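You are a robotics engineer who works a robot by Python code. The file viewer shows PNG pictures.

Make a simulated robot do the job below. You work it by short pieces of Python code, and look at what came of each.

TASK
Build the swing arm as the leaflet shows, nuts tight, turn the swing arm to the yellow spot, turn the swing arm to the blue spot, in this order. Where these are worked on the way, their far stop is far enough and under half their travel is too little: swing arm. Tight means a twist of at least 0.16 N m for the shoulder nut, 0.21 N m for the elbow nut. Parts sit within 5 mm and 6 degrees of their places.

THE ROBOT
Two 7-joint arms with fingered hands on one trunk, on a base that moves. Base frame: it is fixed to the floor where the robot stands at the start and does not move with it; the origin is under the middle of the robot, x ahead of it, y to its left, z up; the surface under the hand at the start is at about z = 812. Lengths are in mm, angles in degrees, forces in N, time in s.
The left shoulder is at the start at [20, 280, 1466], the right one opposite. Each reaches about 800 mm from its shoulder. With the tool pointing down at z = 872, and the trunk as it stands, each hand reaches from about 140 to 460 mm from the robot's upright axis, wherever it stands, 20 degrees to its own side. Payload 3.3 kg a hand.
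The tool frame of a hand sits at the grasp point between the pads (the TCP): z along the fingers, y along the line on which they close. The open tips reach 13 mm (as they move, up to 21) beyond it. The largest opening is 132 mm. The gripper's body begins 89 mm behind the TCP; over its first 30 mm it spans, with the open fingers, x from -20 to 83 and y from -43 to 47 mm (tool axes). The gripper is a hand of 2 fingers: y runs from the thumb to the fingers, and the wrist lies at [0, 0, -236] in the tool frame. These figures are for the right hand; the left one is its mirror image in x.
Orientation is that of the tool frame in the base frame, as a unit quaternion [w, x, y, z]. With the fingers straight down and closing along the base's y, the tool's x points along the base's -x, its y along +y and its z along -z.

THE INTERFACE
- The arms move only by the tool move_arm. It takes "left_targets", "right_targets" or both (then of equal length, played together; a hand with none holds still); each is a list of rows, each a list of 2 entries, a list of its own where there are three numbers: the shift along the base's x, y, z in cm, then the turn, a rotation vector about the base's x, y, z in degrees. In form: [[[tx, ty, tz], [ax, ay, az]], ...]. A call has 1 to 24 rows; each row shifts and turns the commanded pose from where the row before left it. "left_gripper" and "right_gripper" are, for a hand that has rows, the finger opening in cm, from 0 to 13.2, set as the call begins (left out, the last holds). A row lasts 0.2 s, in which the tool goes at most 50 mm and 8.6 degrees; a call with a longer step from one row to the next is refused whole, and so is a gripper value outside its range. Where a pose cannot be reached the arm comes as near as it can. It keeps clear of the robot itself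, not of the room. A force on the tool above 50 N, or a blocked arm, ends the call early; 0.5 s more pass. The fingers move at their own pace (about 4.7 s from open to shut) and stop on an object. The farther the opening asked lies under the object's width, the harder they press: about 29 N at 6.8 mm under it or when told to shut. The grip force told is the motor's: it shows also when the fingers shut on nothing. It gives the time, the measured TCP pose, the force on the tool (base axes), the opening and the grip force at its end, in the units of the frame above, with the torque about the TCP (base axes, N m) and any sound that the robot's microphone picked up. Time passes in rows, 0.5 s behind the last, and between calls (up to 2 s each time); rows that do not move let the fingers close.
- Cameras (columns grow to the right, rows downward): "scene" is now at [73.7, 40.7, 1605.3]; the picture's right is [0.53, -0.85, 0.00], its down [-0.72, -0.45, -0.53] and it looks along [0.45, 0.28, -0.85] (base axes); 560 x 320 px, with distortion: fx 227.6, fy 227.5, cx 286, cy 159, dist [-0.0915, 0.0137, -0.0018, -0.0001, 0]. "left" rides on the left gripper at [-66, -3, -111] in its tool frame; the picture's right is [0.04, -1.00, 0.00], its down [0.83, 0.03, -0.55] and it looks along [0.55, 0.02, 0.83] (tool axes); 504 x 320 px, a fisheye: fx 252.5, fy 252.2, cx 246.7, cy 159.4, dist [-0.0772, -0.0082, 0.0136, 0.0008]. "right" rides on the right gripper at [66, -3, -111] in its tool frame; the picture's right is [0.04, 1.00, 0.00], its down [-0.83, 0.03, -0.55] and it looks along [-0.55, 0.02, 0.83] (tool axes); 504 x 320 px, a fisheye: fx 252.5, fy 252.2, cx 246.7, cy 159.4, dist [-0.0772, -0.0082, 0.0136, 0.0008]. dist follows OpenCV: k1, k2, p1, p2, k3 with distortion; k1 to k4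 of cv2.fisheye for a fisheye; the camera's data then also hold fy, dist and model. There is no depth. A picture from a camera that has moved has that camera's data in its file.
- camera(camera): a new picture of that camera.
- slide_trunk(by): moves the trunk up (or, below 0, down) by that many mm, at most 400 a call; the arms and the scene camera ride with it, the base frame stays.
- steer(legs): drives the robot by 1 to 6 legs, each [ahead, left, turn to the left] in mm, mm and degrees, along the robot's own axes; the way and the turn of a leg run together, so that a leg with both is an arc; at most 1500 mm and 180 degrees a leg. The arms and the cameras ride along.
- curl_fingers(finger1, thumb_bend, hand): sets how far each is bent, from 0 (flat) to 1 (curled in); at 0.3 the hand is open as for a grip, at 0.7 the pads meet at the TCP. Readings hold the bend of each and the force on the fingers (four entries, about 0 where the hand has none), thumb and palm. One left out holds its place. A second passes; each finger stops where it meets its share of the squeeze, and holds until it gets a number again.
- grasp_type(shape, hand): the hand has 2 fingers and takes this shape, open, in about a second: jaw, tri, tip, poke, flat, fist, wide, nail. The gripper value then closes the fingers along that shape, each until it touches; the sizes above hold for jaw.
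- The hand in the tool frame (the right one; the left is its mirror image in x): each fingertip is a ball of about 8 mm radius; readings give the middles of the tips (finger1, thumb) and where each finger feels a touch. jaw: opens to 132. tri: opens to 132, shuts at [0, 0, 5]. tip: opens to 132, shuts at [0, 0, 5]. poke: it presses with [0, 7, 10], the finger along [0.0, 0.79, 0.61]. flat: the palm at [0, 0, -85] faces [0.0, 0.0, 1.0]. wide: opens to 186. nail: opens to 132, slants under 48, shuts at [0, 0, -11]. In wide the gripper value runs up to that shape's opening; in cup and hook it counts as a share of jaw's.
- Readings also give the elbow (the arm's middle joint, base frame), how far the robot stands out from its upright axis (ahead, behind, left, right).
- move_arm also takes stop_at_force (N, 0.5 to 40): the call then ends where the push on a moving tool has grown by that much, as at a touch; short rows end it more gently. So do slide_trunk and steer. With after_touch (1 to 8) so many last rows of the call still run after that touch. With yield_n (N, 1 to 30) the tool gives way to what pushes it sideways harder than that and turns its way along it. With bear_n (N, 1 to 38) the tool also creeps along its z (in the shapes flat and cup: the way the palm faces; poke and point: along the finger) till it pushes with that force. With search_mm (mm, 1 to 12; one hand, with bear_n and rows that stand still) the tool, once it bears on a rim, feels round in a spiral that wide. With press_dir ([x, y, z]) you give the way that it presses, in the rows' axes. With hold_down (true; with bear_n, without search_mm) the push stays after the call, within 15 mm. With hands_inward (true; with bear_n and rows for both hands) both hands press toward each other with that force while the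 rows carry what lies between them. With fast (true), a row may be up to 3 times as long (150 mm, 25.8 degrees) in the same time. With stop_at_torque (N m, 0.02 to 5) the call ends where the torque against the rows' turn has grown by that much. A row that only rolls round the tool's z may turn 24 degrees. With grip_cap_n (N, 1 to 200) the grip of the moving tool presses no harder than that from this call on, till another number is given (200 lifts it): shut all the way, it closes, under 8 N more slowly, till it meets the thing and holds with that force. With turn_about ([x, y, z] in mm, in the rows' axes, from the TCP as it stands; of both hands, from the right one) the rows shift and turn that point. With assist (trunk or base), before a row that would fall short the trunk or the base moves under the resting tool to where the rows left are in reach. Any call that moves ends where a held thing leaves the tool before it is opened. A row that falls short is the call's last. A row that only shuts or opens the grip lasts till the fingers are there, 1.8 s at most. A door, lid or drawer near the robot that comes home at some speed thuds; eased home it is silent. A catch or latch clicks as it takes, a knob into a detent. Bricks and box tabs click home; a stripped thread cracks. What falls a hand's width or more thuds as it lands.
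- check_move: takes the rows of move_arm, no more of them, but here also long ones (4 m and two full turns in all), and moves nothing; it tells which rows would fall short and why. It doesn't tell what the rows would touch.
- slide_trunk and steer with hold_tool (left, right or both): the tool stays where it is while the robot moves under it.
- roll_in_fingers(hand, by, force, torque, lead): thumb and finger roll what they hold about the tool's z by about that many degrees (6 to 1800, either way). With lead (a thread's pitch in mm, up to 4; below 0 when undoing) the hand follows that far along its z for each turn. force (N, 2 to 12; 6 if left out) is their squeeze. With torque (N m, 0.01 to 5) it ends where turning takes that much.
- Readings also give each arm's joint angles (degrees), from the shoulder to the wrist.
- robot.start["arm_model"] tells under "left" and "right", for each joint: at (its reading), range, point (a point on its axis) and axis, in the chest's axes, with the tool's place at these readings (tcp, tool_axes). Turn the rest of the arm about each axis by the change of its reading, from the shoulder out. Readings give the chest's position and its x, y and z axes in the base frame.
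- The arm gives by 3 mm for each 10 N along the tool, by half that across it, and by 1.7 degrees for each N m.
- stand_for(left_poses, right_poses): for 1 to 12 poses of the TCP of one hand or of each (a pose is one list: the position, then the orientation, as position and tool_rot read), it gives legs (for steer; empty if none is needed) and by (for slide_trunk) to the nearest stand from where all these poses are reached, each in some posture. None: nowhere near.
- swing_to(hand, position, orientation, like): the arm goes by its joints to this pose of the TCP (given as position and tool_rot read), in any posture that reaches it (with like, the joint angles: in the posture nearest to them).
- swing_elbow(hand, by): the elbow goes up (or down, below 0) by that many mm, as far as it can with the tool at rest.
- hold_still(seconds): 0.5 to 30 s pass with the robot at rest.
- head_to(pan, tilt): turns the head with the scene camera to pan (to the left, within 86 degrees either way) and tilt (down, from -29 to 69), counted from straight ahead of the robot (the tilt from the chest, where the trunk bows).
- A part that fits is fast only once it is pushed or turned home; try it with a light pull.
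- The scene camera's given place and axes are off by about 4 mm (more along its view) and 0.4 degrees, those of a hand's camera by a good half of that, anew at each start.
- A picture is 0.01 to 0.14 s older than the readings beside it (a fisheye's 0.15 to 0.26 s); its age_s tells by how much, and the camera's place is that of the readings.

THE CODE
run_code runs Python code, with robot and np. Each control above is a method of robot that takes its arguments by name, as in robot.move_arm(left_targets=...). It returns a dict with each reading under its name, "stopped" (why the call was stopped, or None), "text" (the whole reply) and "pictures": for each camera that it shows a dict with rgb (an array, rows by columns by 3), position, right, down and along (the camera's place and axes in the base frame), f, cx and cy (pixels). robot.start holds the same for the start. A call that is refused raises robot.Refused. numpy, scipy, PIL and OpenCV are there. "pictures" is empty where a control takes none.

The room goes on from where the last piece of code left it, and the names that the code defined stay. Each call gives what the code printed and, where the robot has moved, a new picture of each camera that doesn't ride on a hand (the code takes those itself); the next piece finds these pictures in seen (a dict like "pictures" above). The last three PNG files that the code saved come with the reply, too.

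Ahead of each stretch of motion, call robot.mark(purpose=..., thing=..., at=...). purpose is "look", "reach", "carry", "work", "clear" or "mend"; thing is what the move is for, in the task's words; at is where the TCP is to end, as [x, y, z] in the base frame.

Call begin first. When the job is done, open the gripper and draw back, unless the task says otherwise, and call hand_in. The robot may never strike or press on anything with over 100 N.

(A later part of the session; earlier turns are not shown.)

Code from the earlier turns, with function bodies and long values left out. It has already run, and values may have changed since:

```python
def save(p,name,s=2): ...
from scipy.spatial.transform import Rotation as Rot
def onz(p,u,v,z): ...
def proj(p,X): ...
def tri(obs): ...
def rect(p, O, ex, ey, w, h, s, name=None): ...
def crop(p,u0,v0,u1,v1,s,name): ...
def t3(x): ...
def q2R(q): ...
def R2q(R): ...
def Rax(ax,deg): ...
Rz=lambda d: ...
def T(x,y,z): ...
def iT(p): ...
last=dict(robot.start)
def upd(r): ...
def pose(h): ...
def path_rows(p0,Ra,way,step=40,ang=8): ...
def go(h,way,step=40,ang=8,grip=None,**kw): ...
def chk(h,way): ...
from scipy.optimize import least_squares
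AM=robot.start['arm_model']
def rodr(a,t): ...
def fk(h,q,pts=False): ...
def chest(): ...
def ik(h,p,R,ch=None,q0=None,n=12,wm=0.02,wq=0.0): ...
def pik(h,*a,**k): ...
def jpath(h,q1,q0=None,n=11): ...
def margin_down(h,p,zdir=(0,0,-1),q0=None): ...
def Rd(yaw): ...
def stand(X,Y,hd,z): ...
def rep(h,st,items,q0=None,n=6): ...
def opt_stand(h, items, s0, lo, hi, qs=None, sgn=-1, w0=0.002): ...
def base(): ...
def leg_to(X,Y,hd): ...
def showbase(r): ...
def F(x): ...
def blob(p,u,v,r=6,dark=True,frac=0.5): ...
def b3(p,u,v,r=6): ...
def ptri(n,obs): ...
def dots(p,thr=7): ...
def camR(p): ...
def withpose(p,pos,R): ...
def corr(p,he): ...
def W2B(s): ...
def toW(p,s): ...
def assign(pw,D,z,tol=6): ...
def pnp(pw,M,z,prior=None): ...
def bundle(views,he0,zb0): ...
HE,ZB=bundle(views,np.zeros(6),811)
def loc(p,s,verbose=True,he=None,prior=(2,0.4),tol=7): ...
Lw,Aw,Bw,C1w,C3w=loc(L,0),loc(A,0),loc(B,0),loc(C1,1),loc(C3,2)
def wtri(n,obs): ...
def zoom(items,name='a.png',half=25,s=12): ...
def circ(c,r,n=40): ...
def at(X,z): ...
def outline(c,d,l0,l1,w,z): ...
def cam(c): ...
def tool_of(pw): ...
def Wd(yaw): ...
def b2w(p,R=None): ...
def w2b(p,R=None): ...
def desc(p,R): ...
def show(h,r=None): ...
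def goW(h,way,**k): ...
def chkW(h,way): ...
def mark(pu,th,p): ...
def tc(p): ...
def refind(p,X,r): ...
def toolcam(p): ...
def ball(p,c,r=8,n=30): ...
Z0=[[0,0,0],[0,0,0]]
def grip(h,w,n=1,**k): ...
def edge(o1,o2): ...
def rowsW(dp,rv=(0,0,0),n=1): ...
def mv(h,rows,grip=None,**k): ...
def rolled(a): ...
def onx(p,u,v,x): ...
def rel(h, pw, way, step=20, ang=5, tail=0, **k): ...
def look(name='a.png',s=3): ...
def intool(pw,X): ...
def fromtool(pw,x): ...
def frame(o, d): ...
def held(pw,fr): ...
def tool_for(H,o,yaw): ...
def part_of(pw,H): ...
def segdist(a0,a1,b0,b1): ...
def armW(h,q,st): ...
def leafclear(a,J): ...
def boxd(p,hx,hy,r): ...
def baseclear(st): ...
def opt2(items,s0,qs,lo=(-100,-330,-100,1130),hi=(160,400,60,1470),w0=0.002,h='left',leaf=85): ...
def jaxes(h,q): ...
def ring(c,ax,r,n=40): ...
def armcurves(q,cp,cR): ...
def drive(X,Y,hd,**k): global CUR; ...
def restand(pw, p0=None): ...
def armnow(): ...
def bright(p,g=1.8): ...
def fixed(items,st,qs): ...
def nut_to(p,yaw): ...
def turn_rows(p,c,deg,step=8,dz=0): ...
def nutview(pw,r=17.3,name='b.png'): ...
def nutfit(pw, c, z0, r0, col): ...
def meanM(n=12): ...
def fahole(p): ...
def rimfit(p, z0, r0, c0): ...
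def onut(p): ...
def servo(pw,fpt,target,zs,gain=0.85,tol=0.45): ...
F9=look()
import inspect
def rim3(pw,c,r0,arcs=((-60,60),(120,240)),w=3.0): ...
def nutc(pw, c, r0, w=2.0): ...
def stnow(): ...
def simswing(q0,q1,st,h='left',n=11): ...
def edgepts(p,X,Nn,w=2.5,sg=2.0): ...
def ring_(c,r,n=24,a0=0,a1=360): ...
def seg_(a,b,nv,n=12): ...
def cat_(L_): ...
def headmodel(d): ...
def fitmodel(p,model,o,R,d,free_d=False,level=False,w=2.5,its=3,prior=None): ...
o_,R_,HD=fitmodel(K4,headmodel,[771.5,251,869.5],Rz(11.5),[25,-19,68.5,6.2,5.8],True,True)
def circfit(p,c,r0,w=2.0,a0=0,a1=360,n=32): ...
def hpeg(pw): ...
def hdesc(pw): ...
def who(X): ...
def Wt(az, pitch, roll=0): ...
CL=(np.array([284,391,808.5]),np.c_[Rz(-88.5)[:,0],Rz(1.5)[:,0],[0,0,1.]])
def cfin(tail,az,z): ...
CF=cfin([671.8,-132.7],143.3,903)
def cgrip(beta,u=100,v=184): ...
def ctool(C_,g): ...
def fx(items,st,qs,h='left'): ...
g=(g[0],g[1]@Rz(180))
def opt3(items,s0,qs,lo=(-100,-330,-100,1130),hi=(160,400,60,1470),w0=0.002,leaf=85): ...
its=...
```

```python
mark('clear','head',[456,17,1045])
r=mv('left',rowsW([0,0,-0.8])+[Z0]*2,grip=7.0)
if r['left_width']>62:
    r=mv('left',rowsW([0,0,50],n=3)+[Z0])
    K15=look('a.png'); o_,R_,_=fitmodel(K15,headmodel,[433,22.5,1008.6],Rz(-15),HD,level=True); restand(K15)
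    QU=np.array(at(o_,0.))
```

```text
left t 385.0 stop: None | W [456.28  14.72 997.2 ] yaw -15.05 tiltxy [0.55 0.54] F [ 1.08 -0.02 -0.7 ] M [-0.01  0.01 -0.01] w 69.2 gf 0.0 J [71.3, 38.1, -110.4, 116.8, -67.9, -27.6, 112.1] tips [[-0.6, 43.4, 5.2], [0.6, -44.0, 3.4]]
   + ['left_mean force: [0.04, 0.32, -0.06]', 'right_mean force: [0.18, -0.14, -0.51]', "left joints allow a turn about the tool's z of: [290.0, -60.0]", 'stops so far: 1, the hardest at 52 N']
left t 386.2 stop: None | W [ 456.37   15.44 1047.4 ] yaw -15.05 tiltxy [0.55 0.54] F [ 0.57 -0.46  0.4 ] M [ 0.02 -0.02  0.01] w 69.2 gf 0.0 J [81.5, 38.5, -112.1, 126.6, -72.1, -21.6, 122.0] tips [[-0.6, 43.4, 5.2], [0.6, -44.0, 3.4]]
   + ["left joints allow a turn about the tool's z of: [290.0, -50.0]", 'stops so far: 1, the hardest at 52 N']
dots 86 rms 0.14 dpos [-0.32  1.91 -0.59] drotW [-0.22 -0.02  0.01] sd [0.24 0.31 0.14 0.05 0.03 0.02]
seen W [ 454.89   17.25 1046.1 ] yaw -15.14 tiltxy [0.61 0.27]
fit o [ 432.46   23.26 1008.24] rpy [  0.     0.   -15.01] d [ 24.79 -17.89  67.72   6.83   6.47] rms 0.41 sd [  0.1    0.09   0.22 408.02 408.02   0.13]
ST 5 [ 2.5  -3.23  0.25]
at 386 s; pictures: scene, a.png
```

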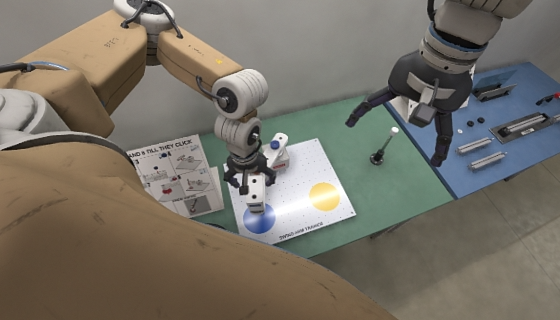

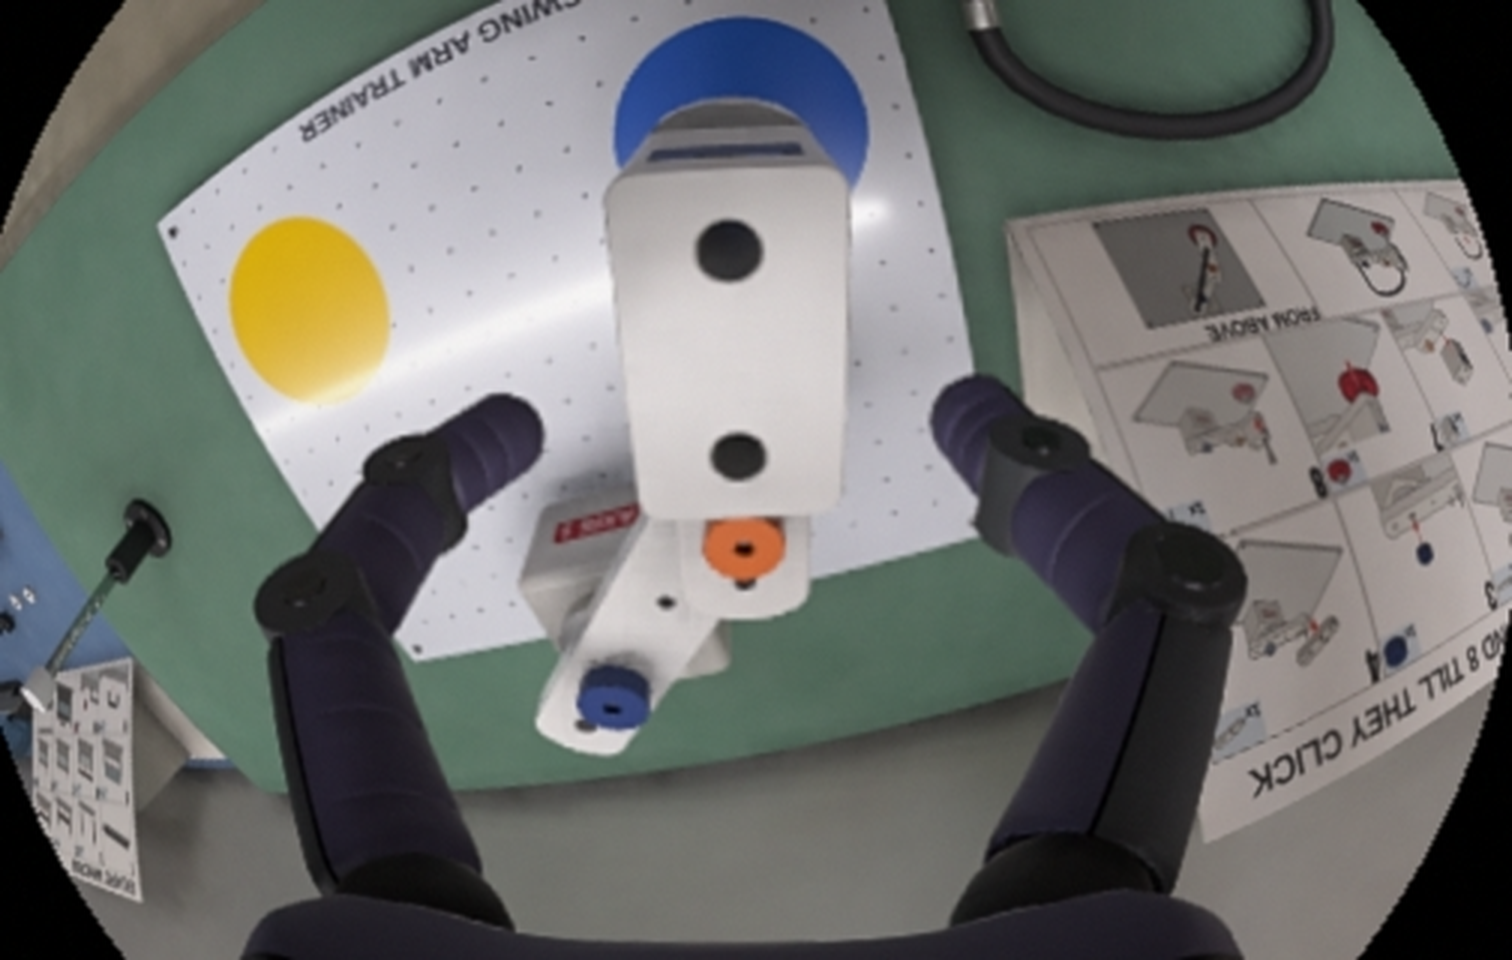

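```python
QU=np.array([432.75,23.0,0])
mark('reach','foot',[368,492,842])
r=drive(96,20,20); armnow()
st=stnow(); print(st)
Rf=Wt(25,27); pre=np.array([368,492,842.])-70*Rf[:,2]+[0,0,30]
x=fixed([('pre',pre+[0,0,80],Rf)],st,[[-10,26,-28,81,22,-9,121]])
simswing(last['left_joint angles'],x[4:],st)
P1=look('a.png'); RR1=cam('right'); save(RR1,'b.png',3)
```

```text
stand 6 [90.62 23.12  0.  ] 19.154561944919287 chest z 1466.7 None stands out [390.0, 307.0, 512.0, 340.0]
left t 389.5 stop: None | W [ 250.34  350.3  1047.3 ] yaw 55.02 tiltxy [-0.3   0.63] F [ 0.93 -0.61  0.7 ] M [-0.01  0.    0.01] w 69.2 gf 0.0 J [81.5, 38.4, -112.1, 126.6, -72.1, -21.6, 122.0] tips [[-0.6, 43.4, 5.2], [0.6, -44.0, 3.4]]
   + ['stops so far: 1, the hardest at 52 N']
shoulder [  23.  293. 1468.] elbow [ 197.  523. 1421.] j5 [ 274.  352. 1352.] j6 [ 250.  342. 1286.] leaf [590. 483. 469. 420.]
(np.float64(90.61792558224792), np.float64(23.116858770999652), np.float64(19.154561944919287), 1466.7)
stand [  91.   23.   19. 1467.] cost 0.01 [146.  36.]
  pre [-22.  33. -34.  99.  37. -14. 120.] err 0.0 m 44 elbow [-101.  403. 1224.] j5 [  55.  356. 1109.] leaf [759. 611. 545. 425.]
0.0 tcp [ 242.  344. 1051.] z [ 0.    0.02 -1.  ] cam [ 194.  274. 1160.] wrist [ 242.  340. 1287.] elbow [ 189.  520. 1423.] leaf [597. 491. 476. 428.]
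0.1 tcp [ 251.  252. 1038.] z [ 0.02 -0.25 -0.97] cam [ 210.  209. 1163.] wrist [ 245.  312. 1267.] elbow [ 182.  514. 1383.] leaf [581. 477. 464. 417.]
0.2 tcp [ 270.  174. 1045.] z [ 0.09 -0.48 -0.87] cam [ 233.  158. 1178.] wrist [ 249.  288. 1251.] elbow [ 168.  506. 1345.] leaf [573. 466. 453. 402.]
0.3 tcp [ 300.  119. 1064.] z [ 0.2  -0.65 -0.73] cam [ 263.  128. 1198.] wrist [ 253.  272. 1237.] elbow [ 148.  497. 1310.] leaf [574. 460. 444. 381.]
0.4 tcp [ 339.   93. 1085.] z [ 0.35 -0.73 -0.59] cam [ 299.  121. 1215.] wrist [ 256.  265. 1224.] elbow [ 123.  486. 1280.] leaf [586. 459. 436. 356.]
0.5 tcp [ 382.   98. 1099.] z [ 0.53 -0.71 -0.46] cam [ 334.  139. 1222.] wrist [ 257.  267. 1207.] elbow [  92.  473. 1254.] leaf [605. 463. 429. 330.]
0.6 tcp [ 418.  135. 1098.] z [ 0.7  -0.61 -0.38] cam [ 360.  178. 1217.] wrist [ 252.  279. 1187.] elbow [  57.  460. 1234.] leaf [632. 475. 428. 308.]
0.7 tcp [ 437.  199. 1081.] z [ 0.84 -0.42 -0.35] cam [ 371.  235. 1197.] wrist [ 238.  297. 1163.] elbow [  20.  446. 1221.] leaf [665. 495. 436. 298.]
0.8 tcp [ 429.  281. 1050.] z [ 0.91 -0.17 -0.37] cam [ 358.  302. 1168.] wrist [ 213.  322. 1137.] elbow [ -20.  431. 1214.] leaf [702. 525. 457. 311.]
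0.9 tcp [ 387.  373. 1014.] z [ 0.9   0.1  -0.41] cam [ 320.  373. 1135.] wrist [ 173.  349. 1111.] elbow [ -61.  417. 1216.] leaf [738. 564. 493. 353.]
1.0 tcp [312. 466. 984.] z [ 0.81  0.38 -0.45] cam [ 256.  440. 1108.] wrist [ 121.  377. 1091.] elbow [-101.  403. 1224.] leaf [759. 611. 545. 425.]
dots 20 rms 0.13 dpos [0.83 0.85 0.4 ] drotW [-0.28  0.18  0.05] sd [0.83 1.78 1.35 0.23 0.12 0.12]
seen W [ 251.17  348.54 1046.54] yaw 54.77 tiltxy [-0.39  0.45]
at 390 s; pictures: scene, a.png, b.png
```

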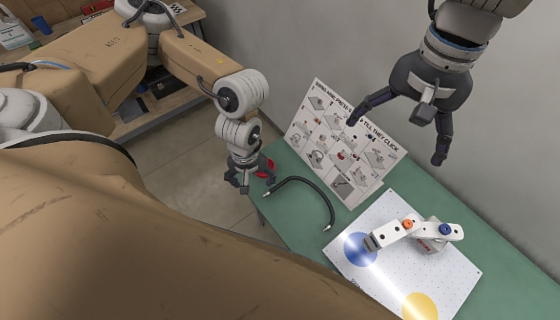

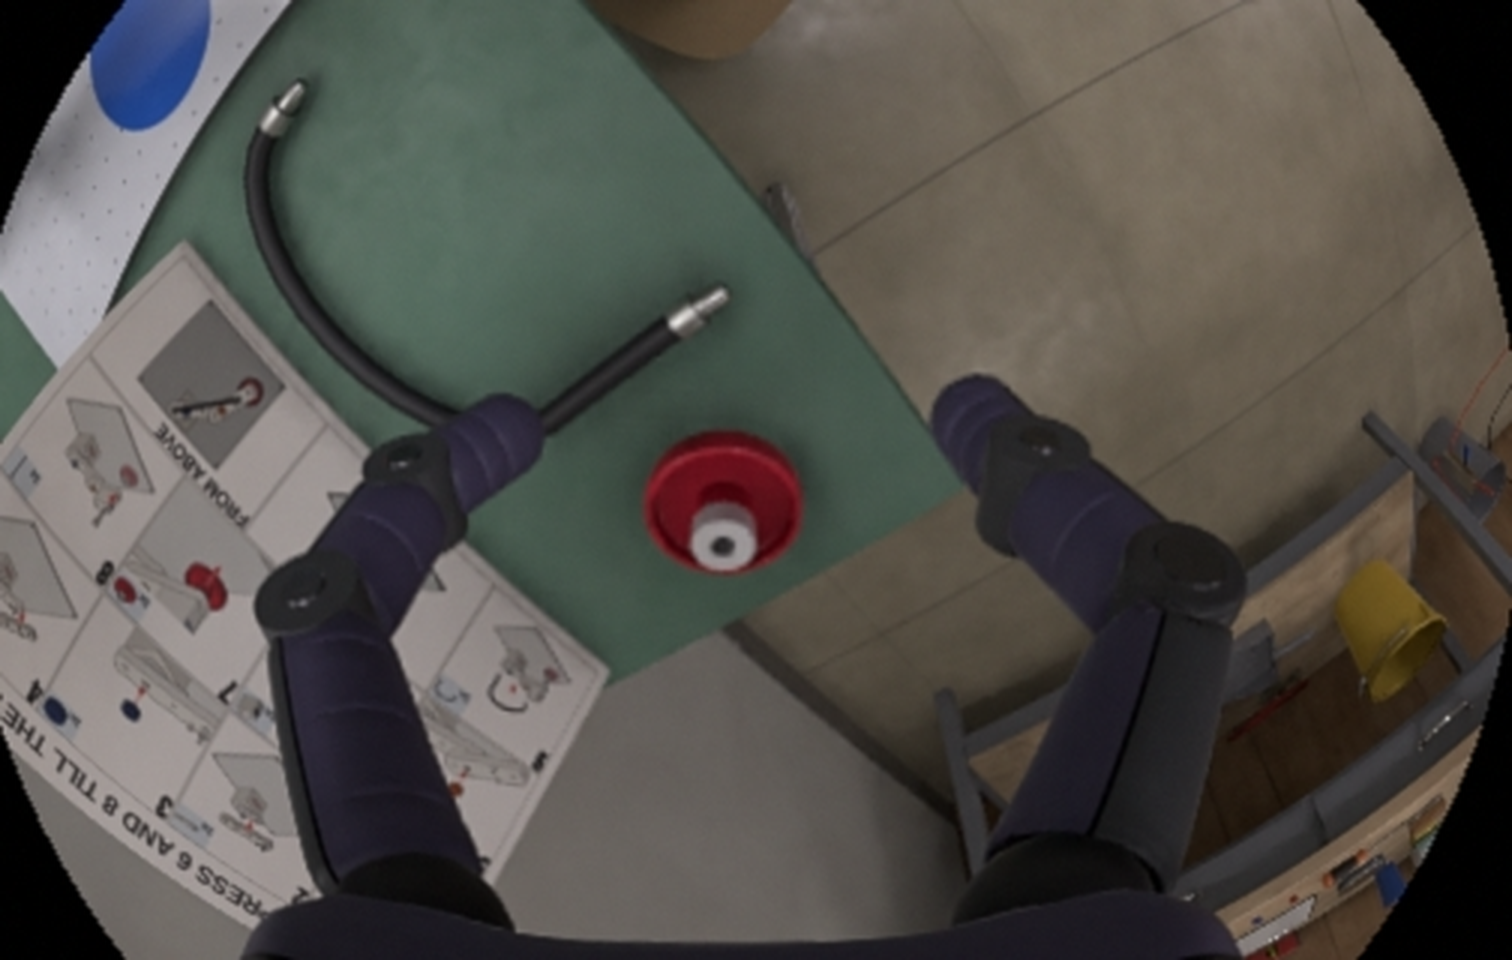

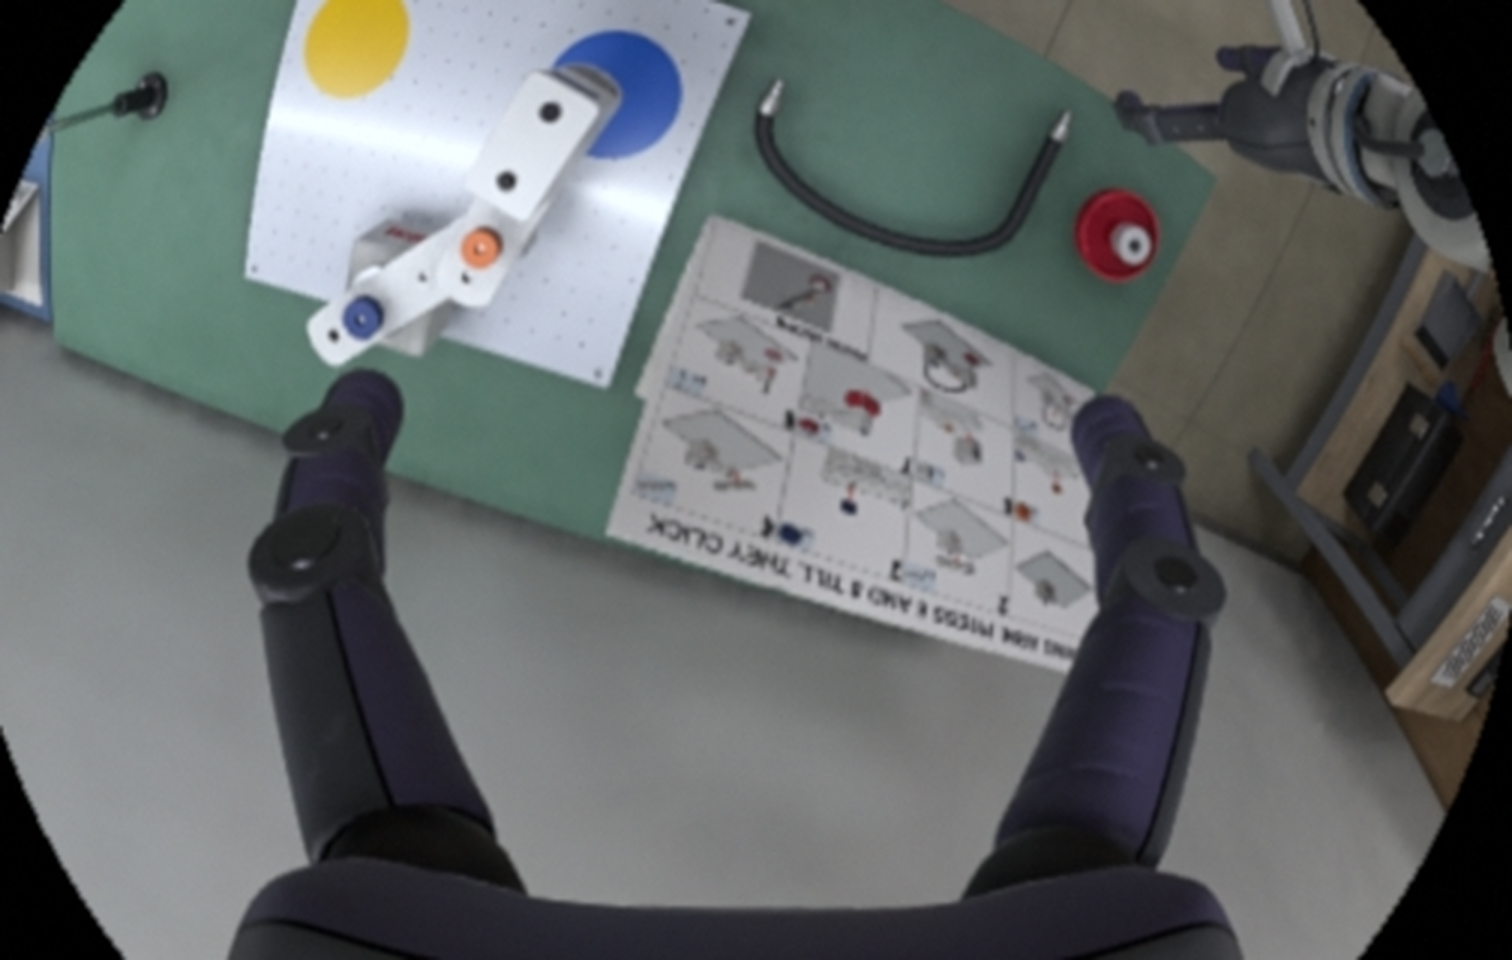

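```python
restand(P1); st=stnow()
o=b3(P1,722,545,6); ft=wtri('socket',[o,(Lw,171.9,111.4),(F9,7.1,190.6)]); print(onz(*o,848))
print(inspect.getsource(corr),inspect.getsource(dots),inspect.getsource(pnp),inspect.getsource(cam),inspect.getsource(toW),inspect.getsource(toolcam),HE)
q=last['left_joint angles']
for z in (1400,1467):
    fixed([('fpick',np.array([368,492,843.]),Wt(45,40,180)),('fplace',np.array([433,23,855.]),Wt(-25,40,180))],st[:3]+(z,),[[20,20,-100,80,-30,-60,60]]*2)
w=[([300,424,935],Wt(45,40,180)),([368,492,843],Wt(45,40,180)),([360,470,890],Wt(40,40,180)),([345,65,880],Wt(-25,40,180)),([433,23,856],Wt(-25,40,180))]
chkW('left',w)
w2=[([312,466,940],Wt(25,27)),([368,492,900],Wt(25,27))]
chkW('left',w2)
```

```text
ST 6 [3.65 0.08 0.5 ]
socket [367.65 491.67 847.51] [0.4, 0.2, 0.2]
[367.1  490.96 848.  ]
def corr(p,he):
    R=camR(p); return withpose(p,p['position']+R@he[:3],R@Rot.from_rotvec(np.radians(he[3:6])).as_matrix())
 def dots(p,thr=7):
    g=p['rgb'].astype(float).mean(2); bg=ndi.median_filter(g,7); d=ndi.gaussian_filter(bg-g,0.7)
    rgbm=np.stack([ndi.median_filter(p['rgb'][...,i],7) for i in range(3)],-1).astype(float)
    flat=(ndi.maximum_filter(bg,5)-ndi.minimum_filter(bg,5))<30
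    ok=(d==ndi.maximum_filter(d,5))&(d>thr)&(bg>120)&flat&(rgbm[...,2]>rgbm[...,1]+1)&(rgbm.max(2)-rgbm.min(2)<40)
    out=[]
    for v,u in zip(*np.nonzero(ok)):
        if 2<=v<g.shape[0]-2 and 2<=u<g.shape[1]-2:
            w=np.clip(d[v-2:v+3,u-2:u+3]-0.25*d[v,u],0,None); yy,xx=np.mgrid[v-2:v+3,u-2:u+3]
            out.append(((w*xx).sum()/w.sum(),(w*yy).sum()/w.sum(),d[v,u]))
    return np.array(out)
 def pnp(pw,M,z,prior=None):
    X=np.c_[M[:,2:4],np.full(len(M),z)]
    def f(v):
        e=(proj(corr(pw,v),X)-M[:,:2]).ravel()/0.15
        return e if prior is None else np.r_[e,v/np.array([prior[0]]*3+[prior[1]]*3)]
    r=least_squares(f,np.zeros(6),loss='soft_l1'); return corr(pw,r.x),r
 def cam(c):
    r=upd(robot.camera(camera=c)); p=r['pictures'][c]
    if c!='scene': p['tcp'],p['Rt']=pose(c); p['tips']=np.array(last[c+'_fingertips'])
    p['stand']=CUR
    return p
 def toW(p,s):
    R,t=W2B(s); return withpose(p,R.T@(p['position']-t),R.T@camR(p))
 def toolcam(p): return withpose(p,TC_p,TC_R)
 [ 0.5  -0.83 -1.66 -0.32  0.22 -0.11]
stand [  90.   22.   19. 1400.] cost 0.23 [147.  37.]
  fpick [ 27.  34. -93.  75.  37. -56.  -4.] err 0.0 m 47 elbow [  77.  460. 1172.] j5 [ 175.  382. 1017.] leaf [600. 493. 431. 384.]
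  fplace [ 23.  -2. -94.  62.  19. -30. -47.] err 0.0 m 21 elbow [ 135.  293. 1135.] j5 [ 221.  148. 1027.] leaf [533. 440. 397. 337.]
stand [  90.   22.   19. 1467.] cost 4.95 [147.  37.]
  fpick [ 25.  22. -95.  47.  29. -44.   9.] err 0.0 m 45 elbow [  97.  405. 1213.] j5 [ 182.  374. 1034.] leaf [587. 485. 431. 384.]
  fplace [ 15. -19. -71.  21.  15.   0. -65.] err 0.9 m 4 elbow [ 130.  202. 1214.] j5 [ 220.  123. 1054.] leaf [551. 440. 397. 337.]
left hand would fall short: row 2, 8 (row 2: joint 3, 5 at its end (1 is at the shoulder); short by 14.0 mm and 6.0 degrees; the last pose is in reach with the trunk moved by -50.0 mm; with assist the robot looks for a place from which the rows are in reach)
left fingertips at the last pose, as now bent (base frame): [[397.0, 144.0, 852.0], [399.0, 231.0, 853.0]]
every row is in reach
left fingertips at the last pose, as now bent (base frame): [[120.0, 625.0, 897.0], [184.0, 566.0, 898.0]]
at 390 s; pictures: scene
```

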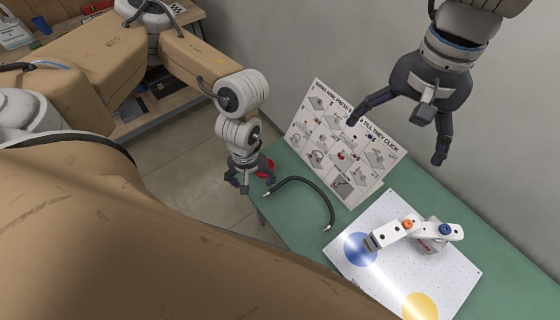

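```python
def nrows(h,p,R,n):
    p0,Ra=pose(h); p1,Rb=w2b(p,R); rv=np.degrees(Rot.from_matrix(Rb@Ra.T).as_rotvec()); return [[F((p1-p0)/n/10),F(rv/n)]]*n
def both(L_,R_,**k):
    r=upd(robot.move_arm(left_targets=L_,right_targets=R_,**k)); show('left',r); show('right',r); return r
Rf=Wt(25,27); fg=np.array([367.5,491.5,840.])-5*Rf[:,2]
Lr=nrows('left',fg-75*Rf[:,2]+[0,0,95],Rf,24); Rr_=nrows('right',[520,-510,1140],Wd(185),24); print(Lr[0],Rr_[0])
c=robot.check_move(left_targets=Lr,right_targets=Rr_); print(c['text'])
if 'every row' in c['text'] and 'short' not in c['text']:
    mark('reach','foot',fg)
    r=both(Lr,Rr_,left_gripper=5.2,right_gripper=4.4); armnow()
    if not r['stopped']:
        r=upd(robot.slide_trunk(by=-75)); show('left',r); show('right',r)
    P2=look('a.png'); RR2=cam('right'); save(RR2,'b.png',3)
```

```text
[[0.01199588346612419, 0.5170438709131154, -0.31658650008681805], [-1.540570737426061, -3.1140475053897343, 5.447020483300091]] [[1.4454195693873637, -2.3162114721210547, -0.7662500000000013], [0.004642436379914592, 0.0011704128453260054, -0.5746394757001748]]
right hand would fall short: row 18, 19, 20, 21, 22, 23, 24 (row 18: joint 3, 5 at its end (1 is at the shoulder); short by 7.0 mm and 0.0 degrees; another posture of the arm reaches the last pose; with assist the robot looks for a place from which the rows are in reach)
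left fingertips at the last pose, as now bent (base frame): [[72.0, 571.0, 968.0], [136.0, 513.0, 968.0]]
right fingertips at the last pose, as now bent (base frame): [[650.0, -205.0, 1135.0], [721.0, -335.0, 1135.0]]
at 390 s; pictures: scene
```

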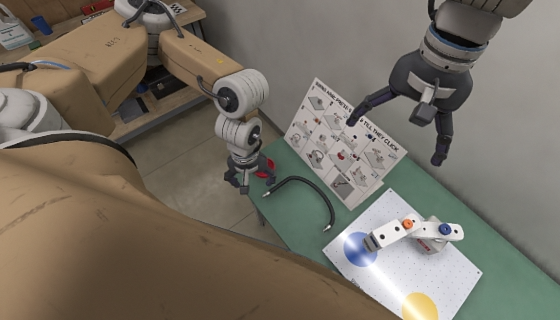

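```python
for dz_ in (327,360,400,440,475):
    fx([('r%d'%dz_,np.array([520,-510,1467.-dz_]),Wd(185))],st,[[70,80,-110,74,-55,10,50]],'right')
for z in (1100,1070,1040): chkW('right',[([520,-510,z],Wd(185)),([520,-510,992],Wd(185)),([520,-510,1070],Wd(185)),([490,-300,1150],Wd(185)),([433,23,1220],Wd(185)),([433,23,1025],Wd(185))])
for z in (1410,1430,1450):
    fixed([('fpick',np.array([368,492,843.]),Wt(25,30)),('fplace',np.array([433,23,855.]),Wt(-45,30))],st[:3]+(z,),[[-10,26,-28,81,22,-9,121],[30,10,-85,65,-7,5,121]])
```

```text
stand [  90.   22.   19. 1467.] cost 0.05 [147.  37.]
  r327 [-21. 113. -21.  88. -47.  23.  21.] err 0.0 m 34 elbow [ 344. -478. 1555.] j5 [ 508. -485. 1442.] leaf [720. 742. 731. 680.]
stand [  90.   22.   19. 1467.] cost 2.03 [147.  37.]
  r360 [ 106.   88. -121.   78.  -75.    4.    4.] err 0.1 m 9 elbow [ 325. -504. 1462.] j5 [ 519. -506. 1414.] leaf [720. 744. 718. 674.]
stand [  90.   22.   19. 1467.] cost 0.38 [147.  37.]
  r400 [  89.   85. -115.   75.  -65.    6.    5.] err 0.0 m 19 elbow [ 336. -498. 1454.] j5 [ 519. -503. 1374.] leaf [720. 724. 703. 668.]
stand [  90.   22.   19. 1467.] cost 0.09 [147.  37.]
  r440 [  74.   82. -109.   71.  -56.    8.    6.] err 0.0 m 28 elbow [ 348. -490. 1439.] j5 [ 518. -500. 1333.] leaf [720. 705. 691. 664.]
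stand [  90.   22.   19. 1467.] cost 0.03 [147.  37.]
  r475 [  63.   77. -105.   66.  -50.   10.    7.] err 0.0 m 34 elbow [ 360. -479. 1419.] j5 [ 518. -498. 1298.] leaf [719. 691. 682. 662.]
every row is in reach
right fingertips at the last pose, as now bent (base frame): [[359.0, 251.0, 1021.0], [429.0, 121.0, 1021.0]]
every row is in reach
right fingertips at the last pose, as now bent (base frame): [[359.0, 251.0, 1021.0], [429.0, 121.0, 1021.0]]
every row is in reach
right fingertips at the last pose, as now bent (base frame): [[359.0, 251.0, 1021.0], [429.0, 121.0, 1021.0]]
stand [  90.   22.   19. 1410.] cost 0.15 [147.  37.]
  fpick [ -6.  21. -29.  67.  23.  -4. 124.] err 0.0 m 44 elbow [ -18.  376. 1134.] j5 [124. 381. 993.] leaf [686. 546. 495. 408.]
  fplace [ 24.   1. -87.  50.   5.   3. 122.] err 0.0 m 24 elbow [ 137.  309. 1146.] j5 [ 245.  208. 1011.] leaf [533. 420. 384. 332.]
stand [  90.   22.   19. 1430.] cost 0.35 [147.  37.]
  fpick [ -3.  19. -30.  58.  23.   2. 125.] err 0.0 m 42 elbow [  -1.  368. 1150.] j5 [128. 379. 998.] leaf [671. 542. 495. 408.]
  fplace [ 23.  -4. -85.  38.   5.  10. 121.] err 0.0 m 19 elbow [ 140.  283. 1167.] j5 [ 245.  202. 1017.] leaf [533. 419. 384. 332.]
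stand [  90.   22.   19. 1450.] cost 3.47 [147.  37.]
  fpick [  0.  15. -29.  48.  22.   8. 125.] err 0.0 m 38 elbow [  21.  358. 1167.] j5 [ 133.  376. 1003.] leaf [652. 536. 495. 408.]
  fplace [ 22. -14. -76.  16.   0.  23. 112.] err 1.2 m 9 elbow [ 152.  236. 1199.] j5 [ 250.  191. 1030.] leaf [527. 413. 384. 332.]
at 390 s; pictures: scene
```

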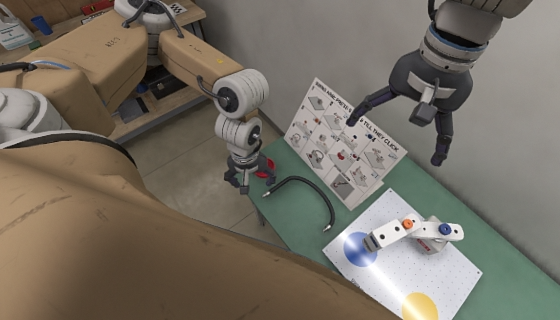

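```python
Rf=Wt(25,29); fg=np.array([367.5,491.5,840.])-5*Rf[:,2]
Lr=nrows('left',fg-75*Rf[:,2]+[0,0,55],Rf,24); Rr_=nrows('right',[520,-510,1095],Wd(185),24)
c=robot.check_move(left_targets=Lr,right_targets=Rr_); print(c['text'])
if 'short' not in c['text']:
    mark('reach','foot',fg)
    r=both(Lr,Rr_,left_gripper=5.2,right_gripper=4.4); armnow()
    if not r['stopped']:
        r=upd(robot.slide_trunk(by=-40)); show('left',r); show('right',r)
    P2=look('a.png'); RR2=cam('right'); save(RR2,'b.png',3)
```

```text
every row is in reach
left fingertips at the last pose, as now bent (base frame): [[74.0, 571.0, 932.0], [138.0, 513.0, 932.0]]
right fingertips at the last pose, as now bent (base frame): [[650.0, -205.0, 1092.0], [721.0, -335.0, 1092.0]]
left t 395.5 stop: None | W [306.24 459.73 934.4 ] yaw -155.33 tiltxy [52.35 21.31] F [ 0.28 -0.12  0.  ] M [0.04 0.02 0.01] w 51.3 gf 0.0 J [11.1, 42.1, -97.2, 81.9, 66.8, -29.8, 149.8] tips [[0.0, 34.4, 5.5], [0.2, -35.0, 4.8]]
   + ["left joints allow a turn about the tool's z of: [340.0, -30.0]", "right joints allow a turn about the tool's z of: [160.0, -170.0]", 'stops so far: 1, the hardest at 52 N']
right t 395.5 stop: None | W [ 520.83 -515.16 1097.  ] yaw -174.59 tiltxy [-0.11  0.02] F [-0.21 -0.24 -1.2 ] M [ 0.01 -0.03  0.02] w 42.7 gf 0.0 J [116.9, 89.0, -134.0, 78.0, -73.4, 3.8, 3.0] tips [[0.5, 30.3, 5.5], [0.6, -29.8, 5.2]]
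   + ["left joints allow a turn about the tool's z of: [340.0, -30.0]", "right joints allow a turn about the tool's z of: [160.0, -170.0]", 'stops so far: 1, the hardest at 52 N']
shoulder [  22.  287. 1467.] elbow [   5.  466. 1236.] j5 [  47.  372. 1065.] j6 [ 117.  370. 1051.] leaf [684. 618. 549. 438.]
left t 396.6 stop: None | W [305.7  459.74 894.  ] yaw -155.33 tiltxy [52.35 21.31] F [-0.28  0.12  0.1 ] M [ 0.   -0.02 -0.02] w 51.3 gf 0.0 J [-20.5, 29.5, -35.4, 88.4, 35.3, -9.0, 123.0] tips [[0.0, 34.4, 5.5], [0.2, -35.0, 4.8]]
   + ['stops so far: 1, the hardest at 52 N']
right t 396.6 stop: None | W [ 520.68 -514.99 1056.8 ] yaw -174.92 tiltxy [-0.24 -0.08] F [ 0.43 -0.51  0.6 ] M [-0.02  0.01  0.04] w 42.7 gf 0.0 J [75.9, 89.2, -91.9, 77.8, -74.5, 3.0, 2.6] tips [[0.5, 30.3, 5.5], [0.6, -29.8, 5.2]]
   + ['stops so far: 1, the hardest at 52 N']
few dots 0
seen W [305.91 458.8  894.08] yaw -155.48 tiltxy [52.44 21.26]
at 397 s; pictures: scene, a.png, b.png
```

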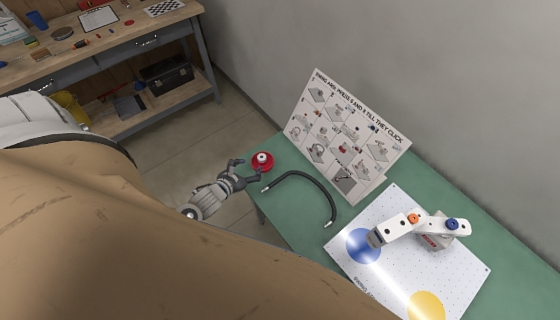

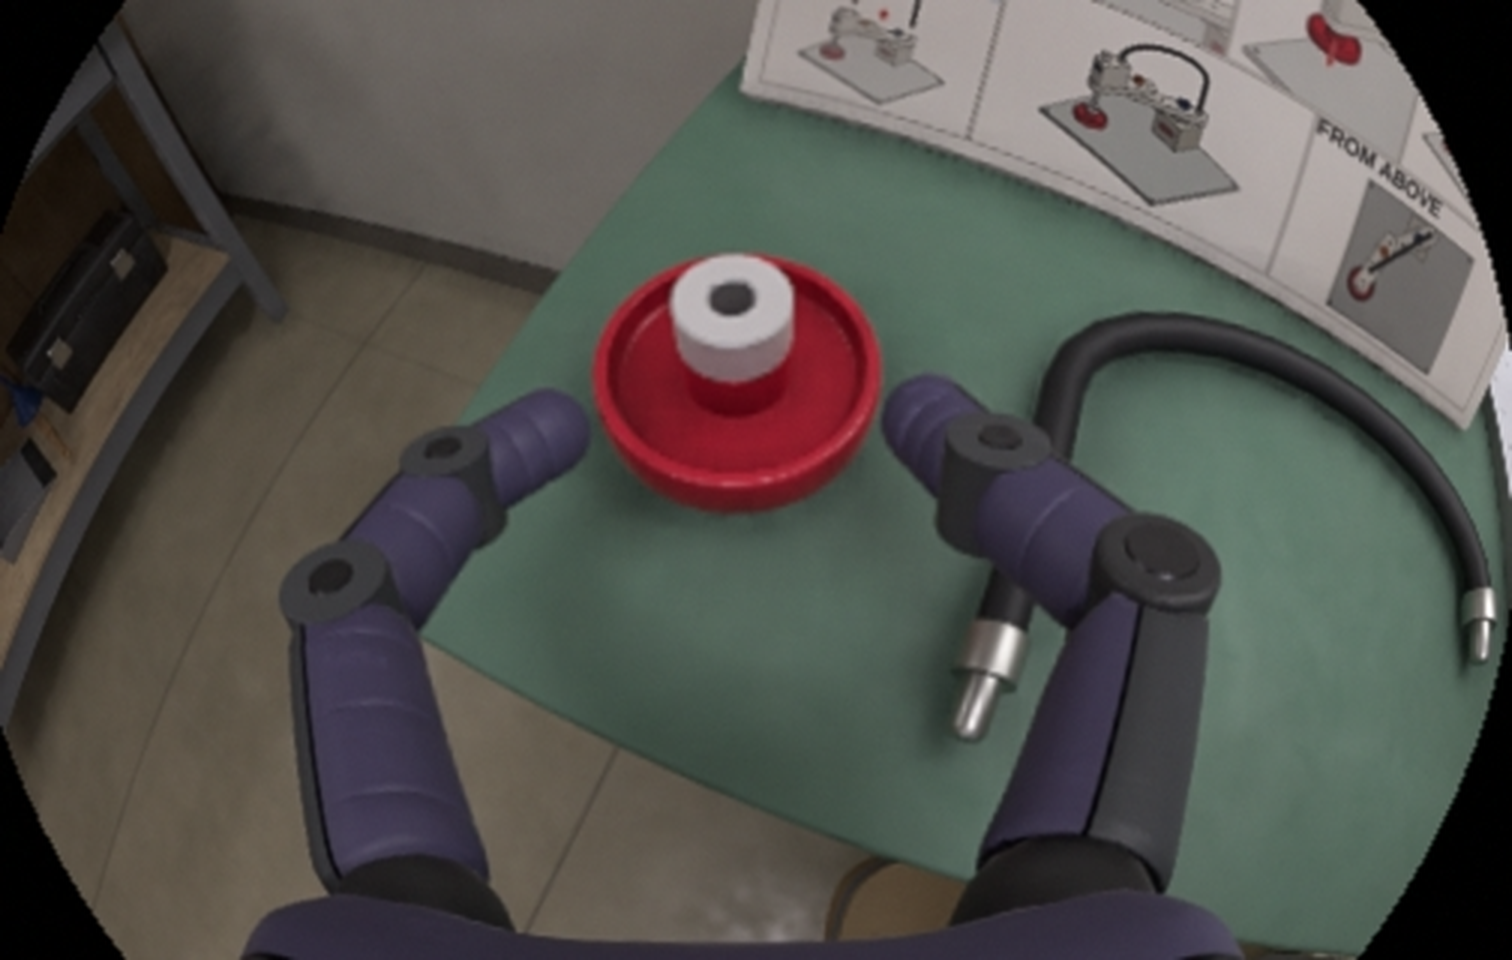

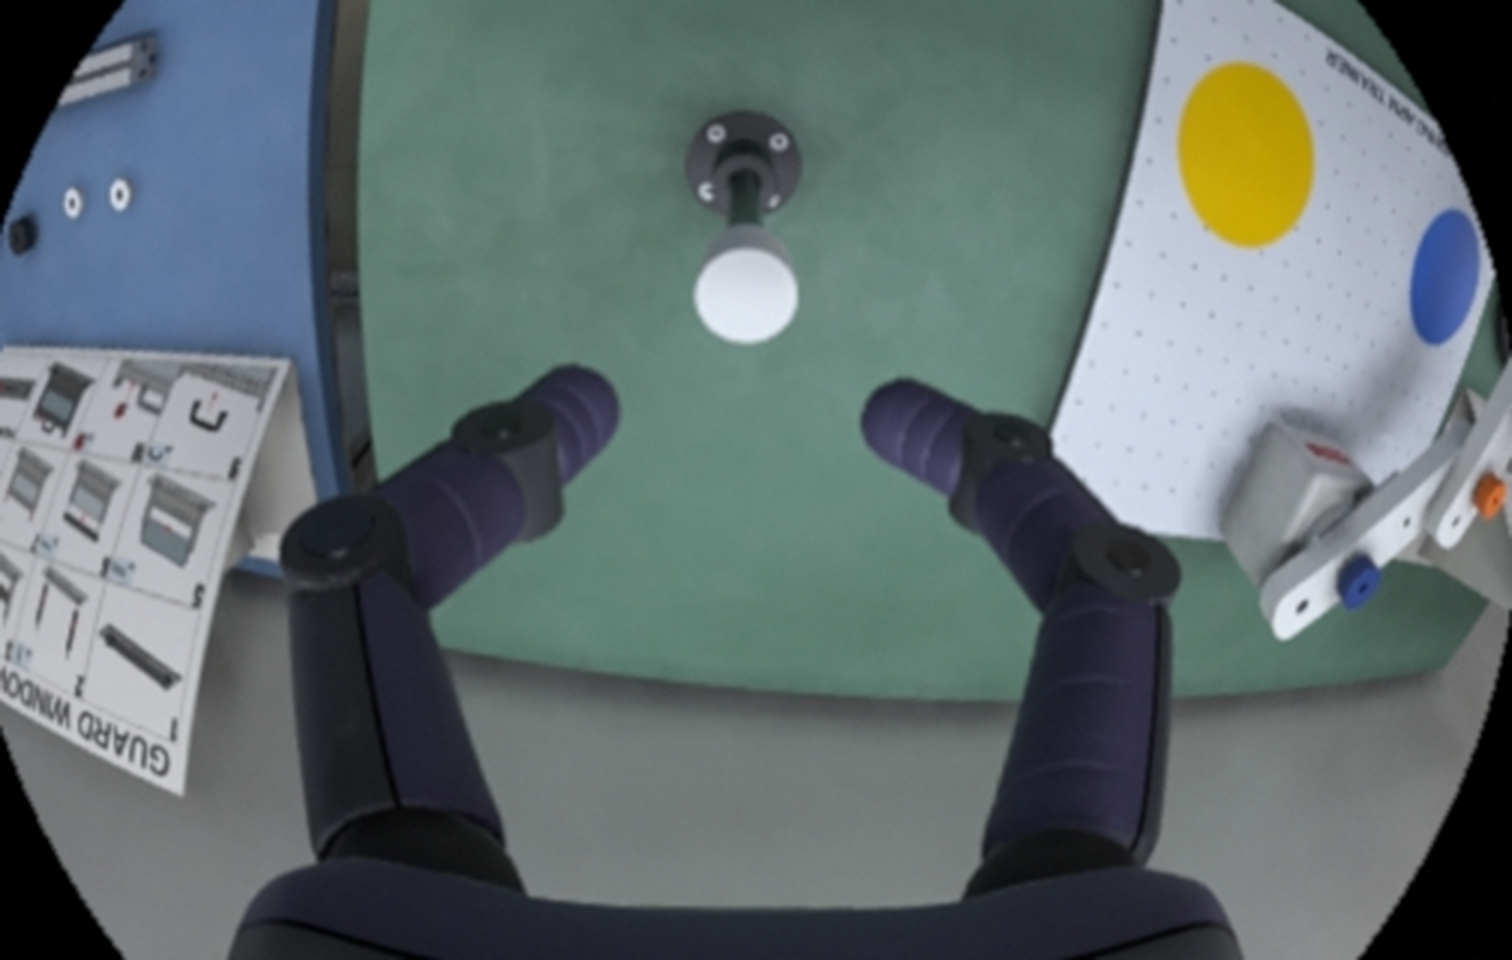

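```python
c=onz(P2,t3(732),t3(299),848); print(circfit(P2,c,17),circfit(P2,c,6.3))
c=circfit(P2,c,17)[0]
fg=np.array(at(c,840.))-5*Rf[:,2]
r=rel('left',P2,[(fg-25*Rf[:,2],Rf),(fg,Rf)],step=12,tail=2)
P3=look('a.png')
c=circfit(P3,c,17,3)[0]; print(circfit(P3,c,17),circfit(P3,c,6.3)); print(intool(P3,c-[0,0,8]))
```

```text
(array([371.6 , 490.15, 848.  ]), np.float64(17.18), np.float64(0.24)) (array([371.61, 490.13, 848.  ]), np.float64(6.36), np.float64(0.19))
left t 399.5 stop: None | W [368.62 489.04 841.5 ] yaw -154.91 tiltxy [52.21 21.92] F [-0.33  0.25  0.7 ] M [-0.03 -0.04  0.01] w 51.3 gf 0.1 J [-4.4, 20.4, -33.8, 60.9, 27.2, 0.5, 127.3] tips [[0.0, 34.4, 5.5], [0.2, -35.0, 4.8]]
   + ['left_mean force: [-0.18, -0.07, 0.11]', 'right_mean force: [0.01, 0.1, 0.23]', "left joints allow a turn about the tool's z of: [360.0, -110.0]", 'stops so far: 1, the hardest at 52 N']
few dots 0
seen W [368.86 489.19 842.11] yaw -155.28 tiltxy [52.19 21.86]
(array([371.64, 491.23, 848.  ]), np.float64(17.05), np.float64(0.21)) (array([371.52, 491.24, 848.  ]), np.float64(6.44), np.float64(0.11))
[0.2  0.67 3.98]
at 400 s; pictures: scene, a.png
```

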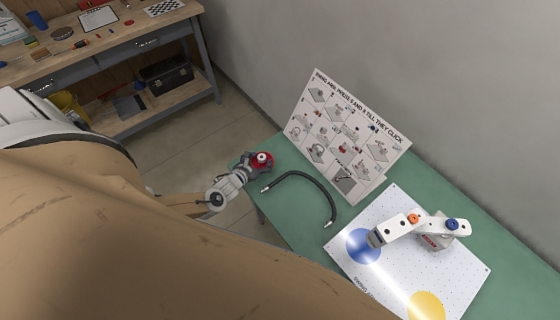

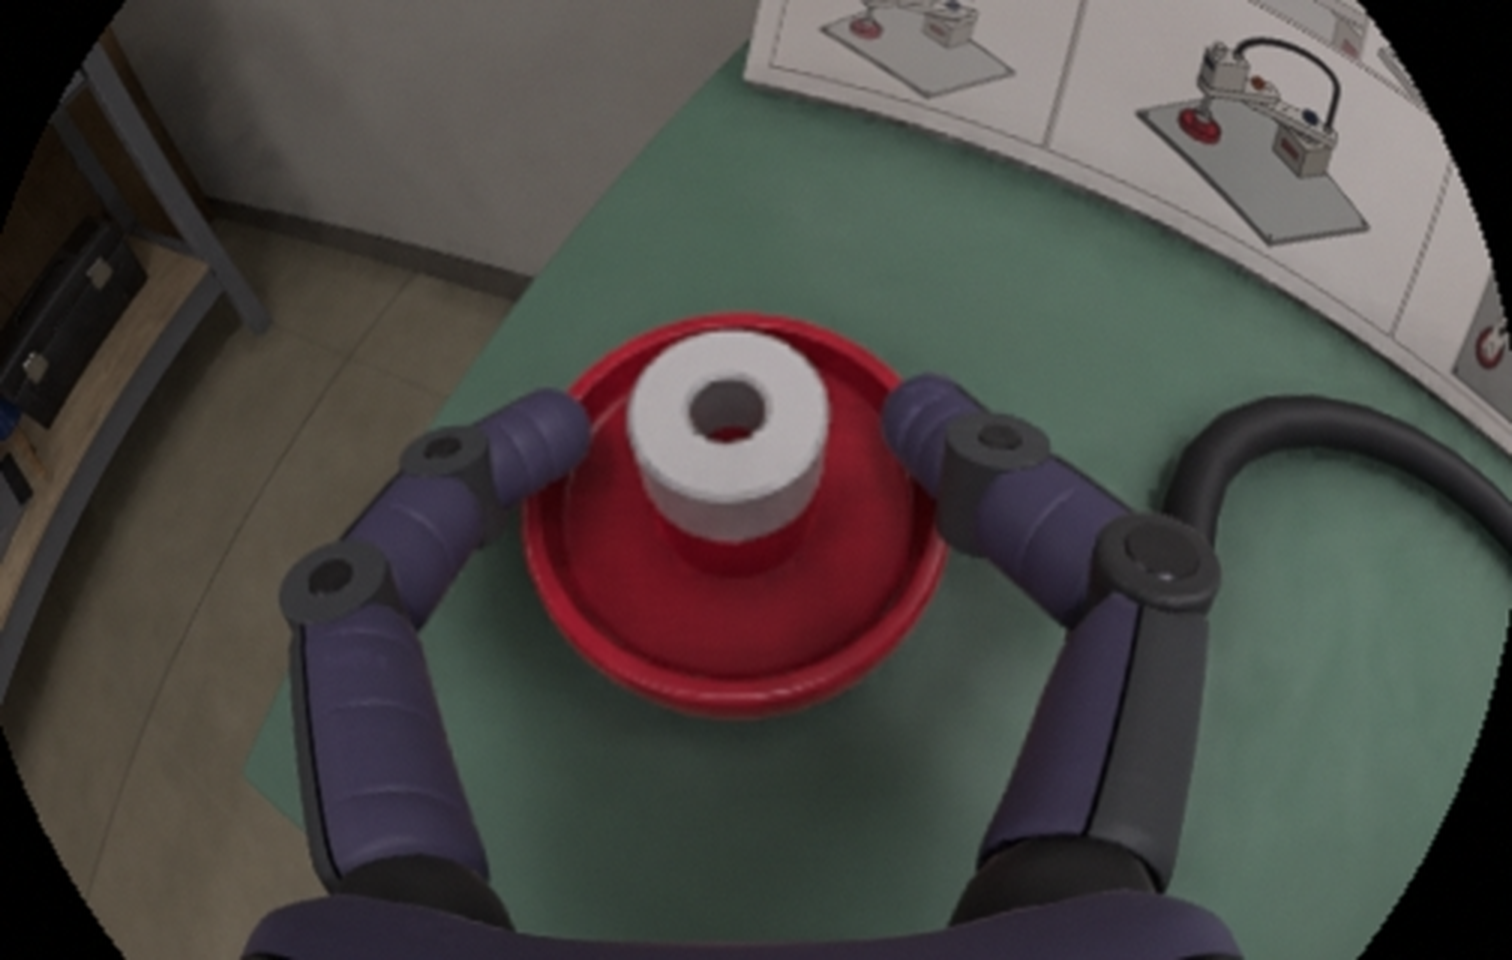

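```python
def footmodel(d): return cat_([ring_([0,0,0],d[0],32),ring_([0,0,0],d[1],20),ring_([0,0,d[2]],d[0],12,140,220),ring_([0,0,-31],d[3],12,28,48),ring_([0,0,-31],d[3],12,-48,-28)])
o_,R_,FD=fitmodel(P3,footmodel,c,Rz(25),[17,6.4,-16,43.5],True,True,w=2); HF0=held(P3,(o_,R_))
r=mv('left',[Z0]*3,grip=2.4,grip_cap_n=14)
P4=look('a.png'); o_,R_,_=fitmodel(P4,footmodel,*part_of(P4,HF0),FD); HF=held(P4,(o_,R_)); print(HF0[0],HF[0])
mark('carry','foot',[429.5,25.8,854.5])
r=mv('left',rowsW([-5,-8,40],n=4))
P5=look('b.png'); o_,R_,_=fitmodel(P5,footmodel,*part_of(P5,HF),FD); HF=held(P5,(o_,R_)); print(HF[0])
w=[tool_for(HF,[375,280,895],-5),tool_for(HF,[375,110,880],-33),tool_for(HF,at(QU-55*Rz(-40)[:,0],872),-40)]
chkW('left',w+[tool_for(HF,at(QU,866),-40),tool_for(HF,at(QU,858),-40)])
```

```text
fit o [378.03 494.78 836.28] rpy [ 0.    0.   28.26] d [  0.     0.   -18.33   0.  ] rms 0.01 sd [0.09 0.05 0.16 9.05 9.05 0.04]
left t 400.7 stop: None | W [368.44 489.12 841.1 ] yaw -155.07 tiltxy [52.28 21.74] F [ 0.68 -0.19 -0.5 ] M [-0.03 -0.02 -0.03] w 30.6 gf 13.6 J [-4.4, 20.4, -33.8, 60.8, 27.2, 0.5, 127.3] tips [[0.1, 22.4, 3.4], [-0.1, -22.1, 3.6]]
   + ['left_mean force: [-0.02, -0.14, -0.08]', 'left_touch: [[-0.6, 16.9, 4.2], [-0.3, -16.7, 5.2]]', 'right_mean force: [0.07, -0.14, -0.11]', "left joints allow a turn about the tool's z of: [360.0, -110.0]", 'stops so far: 1, the hardest at 52 N']
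few dots 0
seen W [368.65 489.38 841.78] yaw -155.31 tiltxy [52.17 21.87]
fit o [377.88 495.   835.84] rpy [ -0.05   0.02 -61.75] d [  0.     0.   -18.33   0.  ] rms 0.01 sd [0.53 0.29 0.96 0.07 0.25 0.07]
[-10.72  -0.58   5.83] [  0.59 -10.79   5.93]
left t 401.9 stop: None | W [362.24 481.56 881.7 ] yaw -154.90 tiltxy [51.95 21.97] F [ 0.16  0.37 -0.7 ] M [-0.04  0.02  0.01] w 30.6 gf 14.3 J [-9.8, 25.8, -34.7, 77.7, 29.6, -9.4, 124.9] tips [[0.1, 22.4, 3.4], [-0.1, -22.1, 3.6]]
   + ['left_touch: [[0.0, 17.1, 4.3], [0.4, -17.1, 4.9]]', "left joints allow a turn about the tool's z of: [360.0, -90.0]", 'stops so far: 1, the hardest at 52 N']
few dots 0
seen W [362.27 481.   881.37] yaw -155.26 tiltxy [52.12 21.8 ]
fit o [371.43 486.58 875.51] rpy [   0.01   -0.13 -151.78] d [  0.     0.   -18.33   0.  ] rms 0.01 sd [0.18 0.1  0.32 0.03 0.08 0.06]
[10.72  0.58  5.83]
left hand would fall short: row 2, 3, 4, 5, 6, 7, 8, 9, 10 (row 2: the arm would meet the robot's body; short by 15.0 mm and 11.0 degrees; no clear posture reaches the last pose from here; it does with the base 0.0 mm ahead and -450.0 to the left and the trunk moved by -150.0; with assist the robot looks for a place from which the rows are in reach)
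left fingertips at the last pose, as now bent (base frame): [[392.0, 167.0, 863.0], [407.0, 208.0, 862.0]]
at 402 s; pictures: scene, a.png, b.png
```

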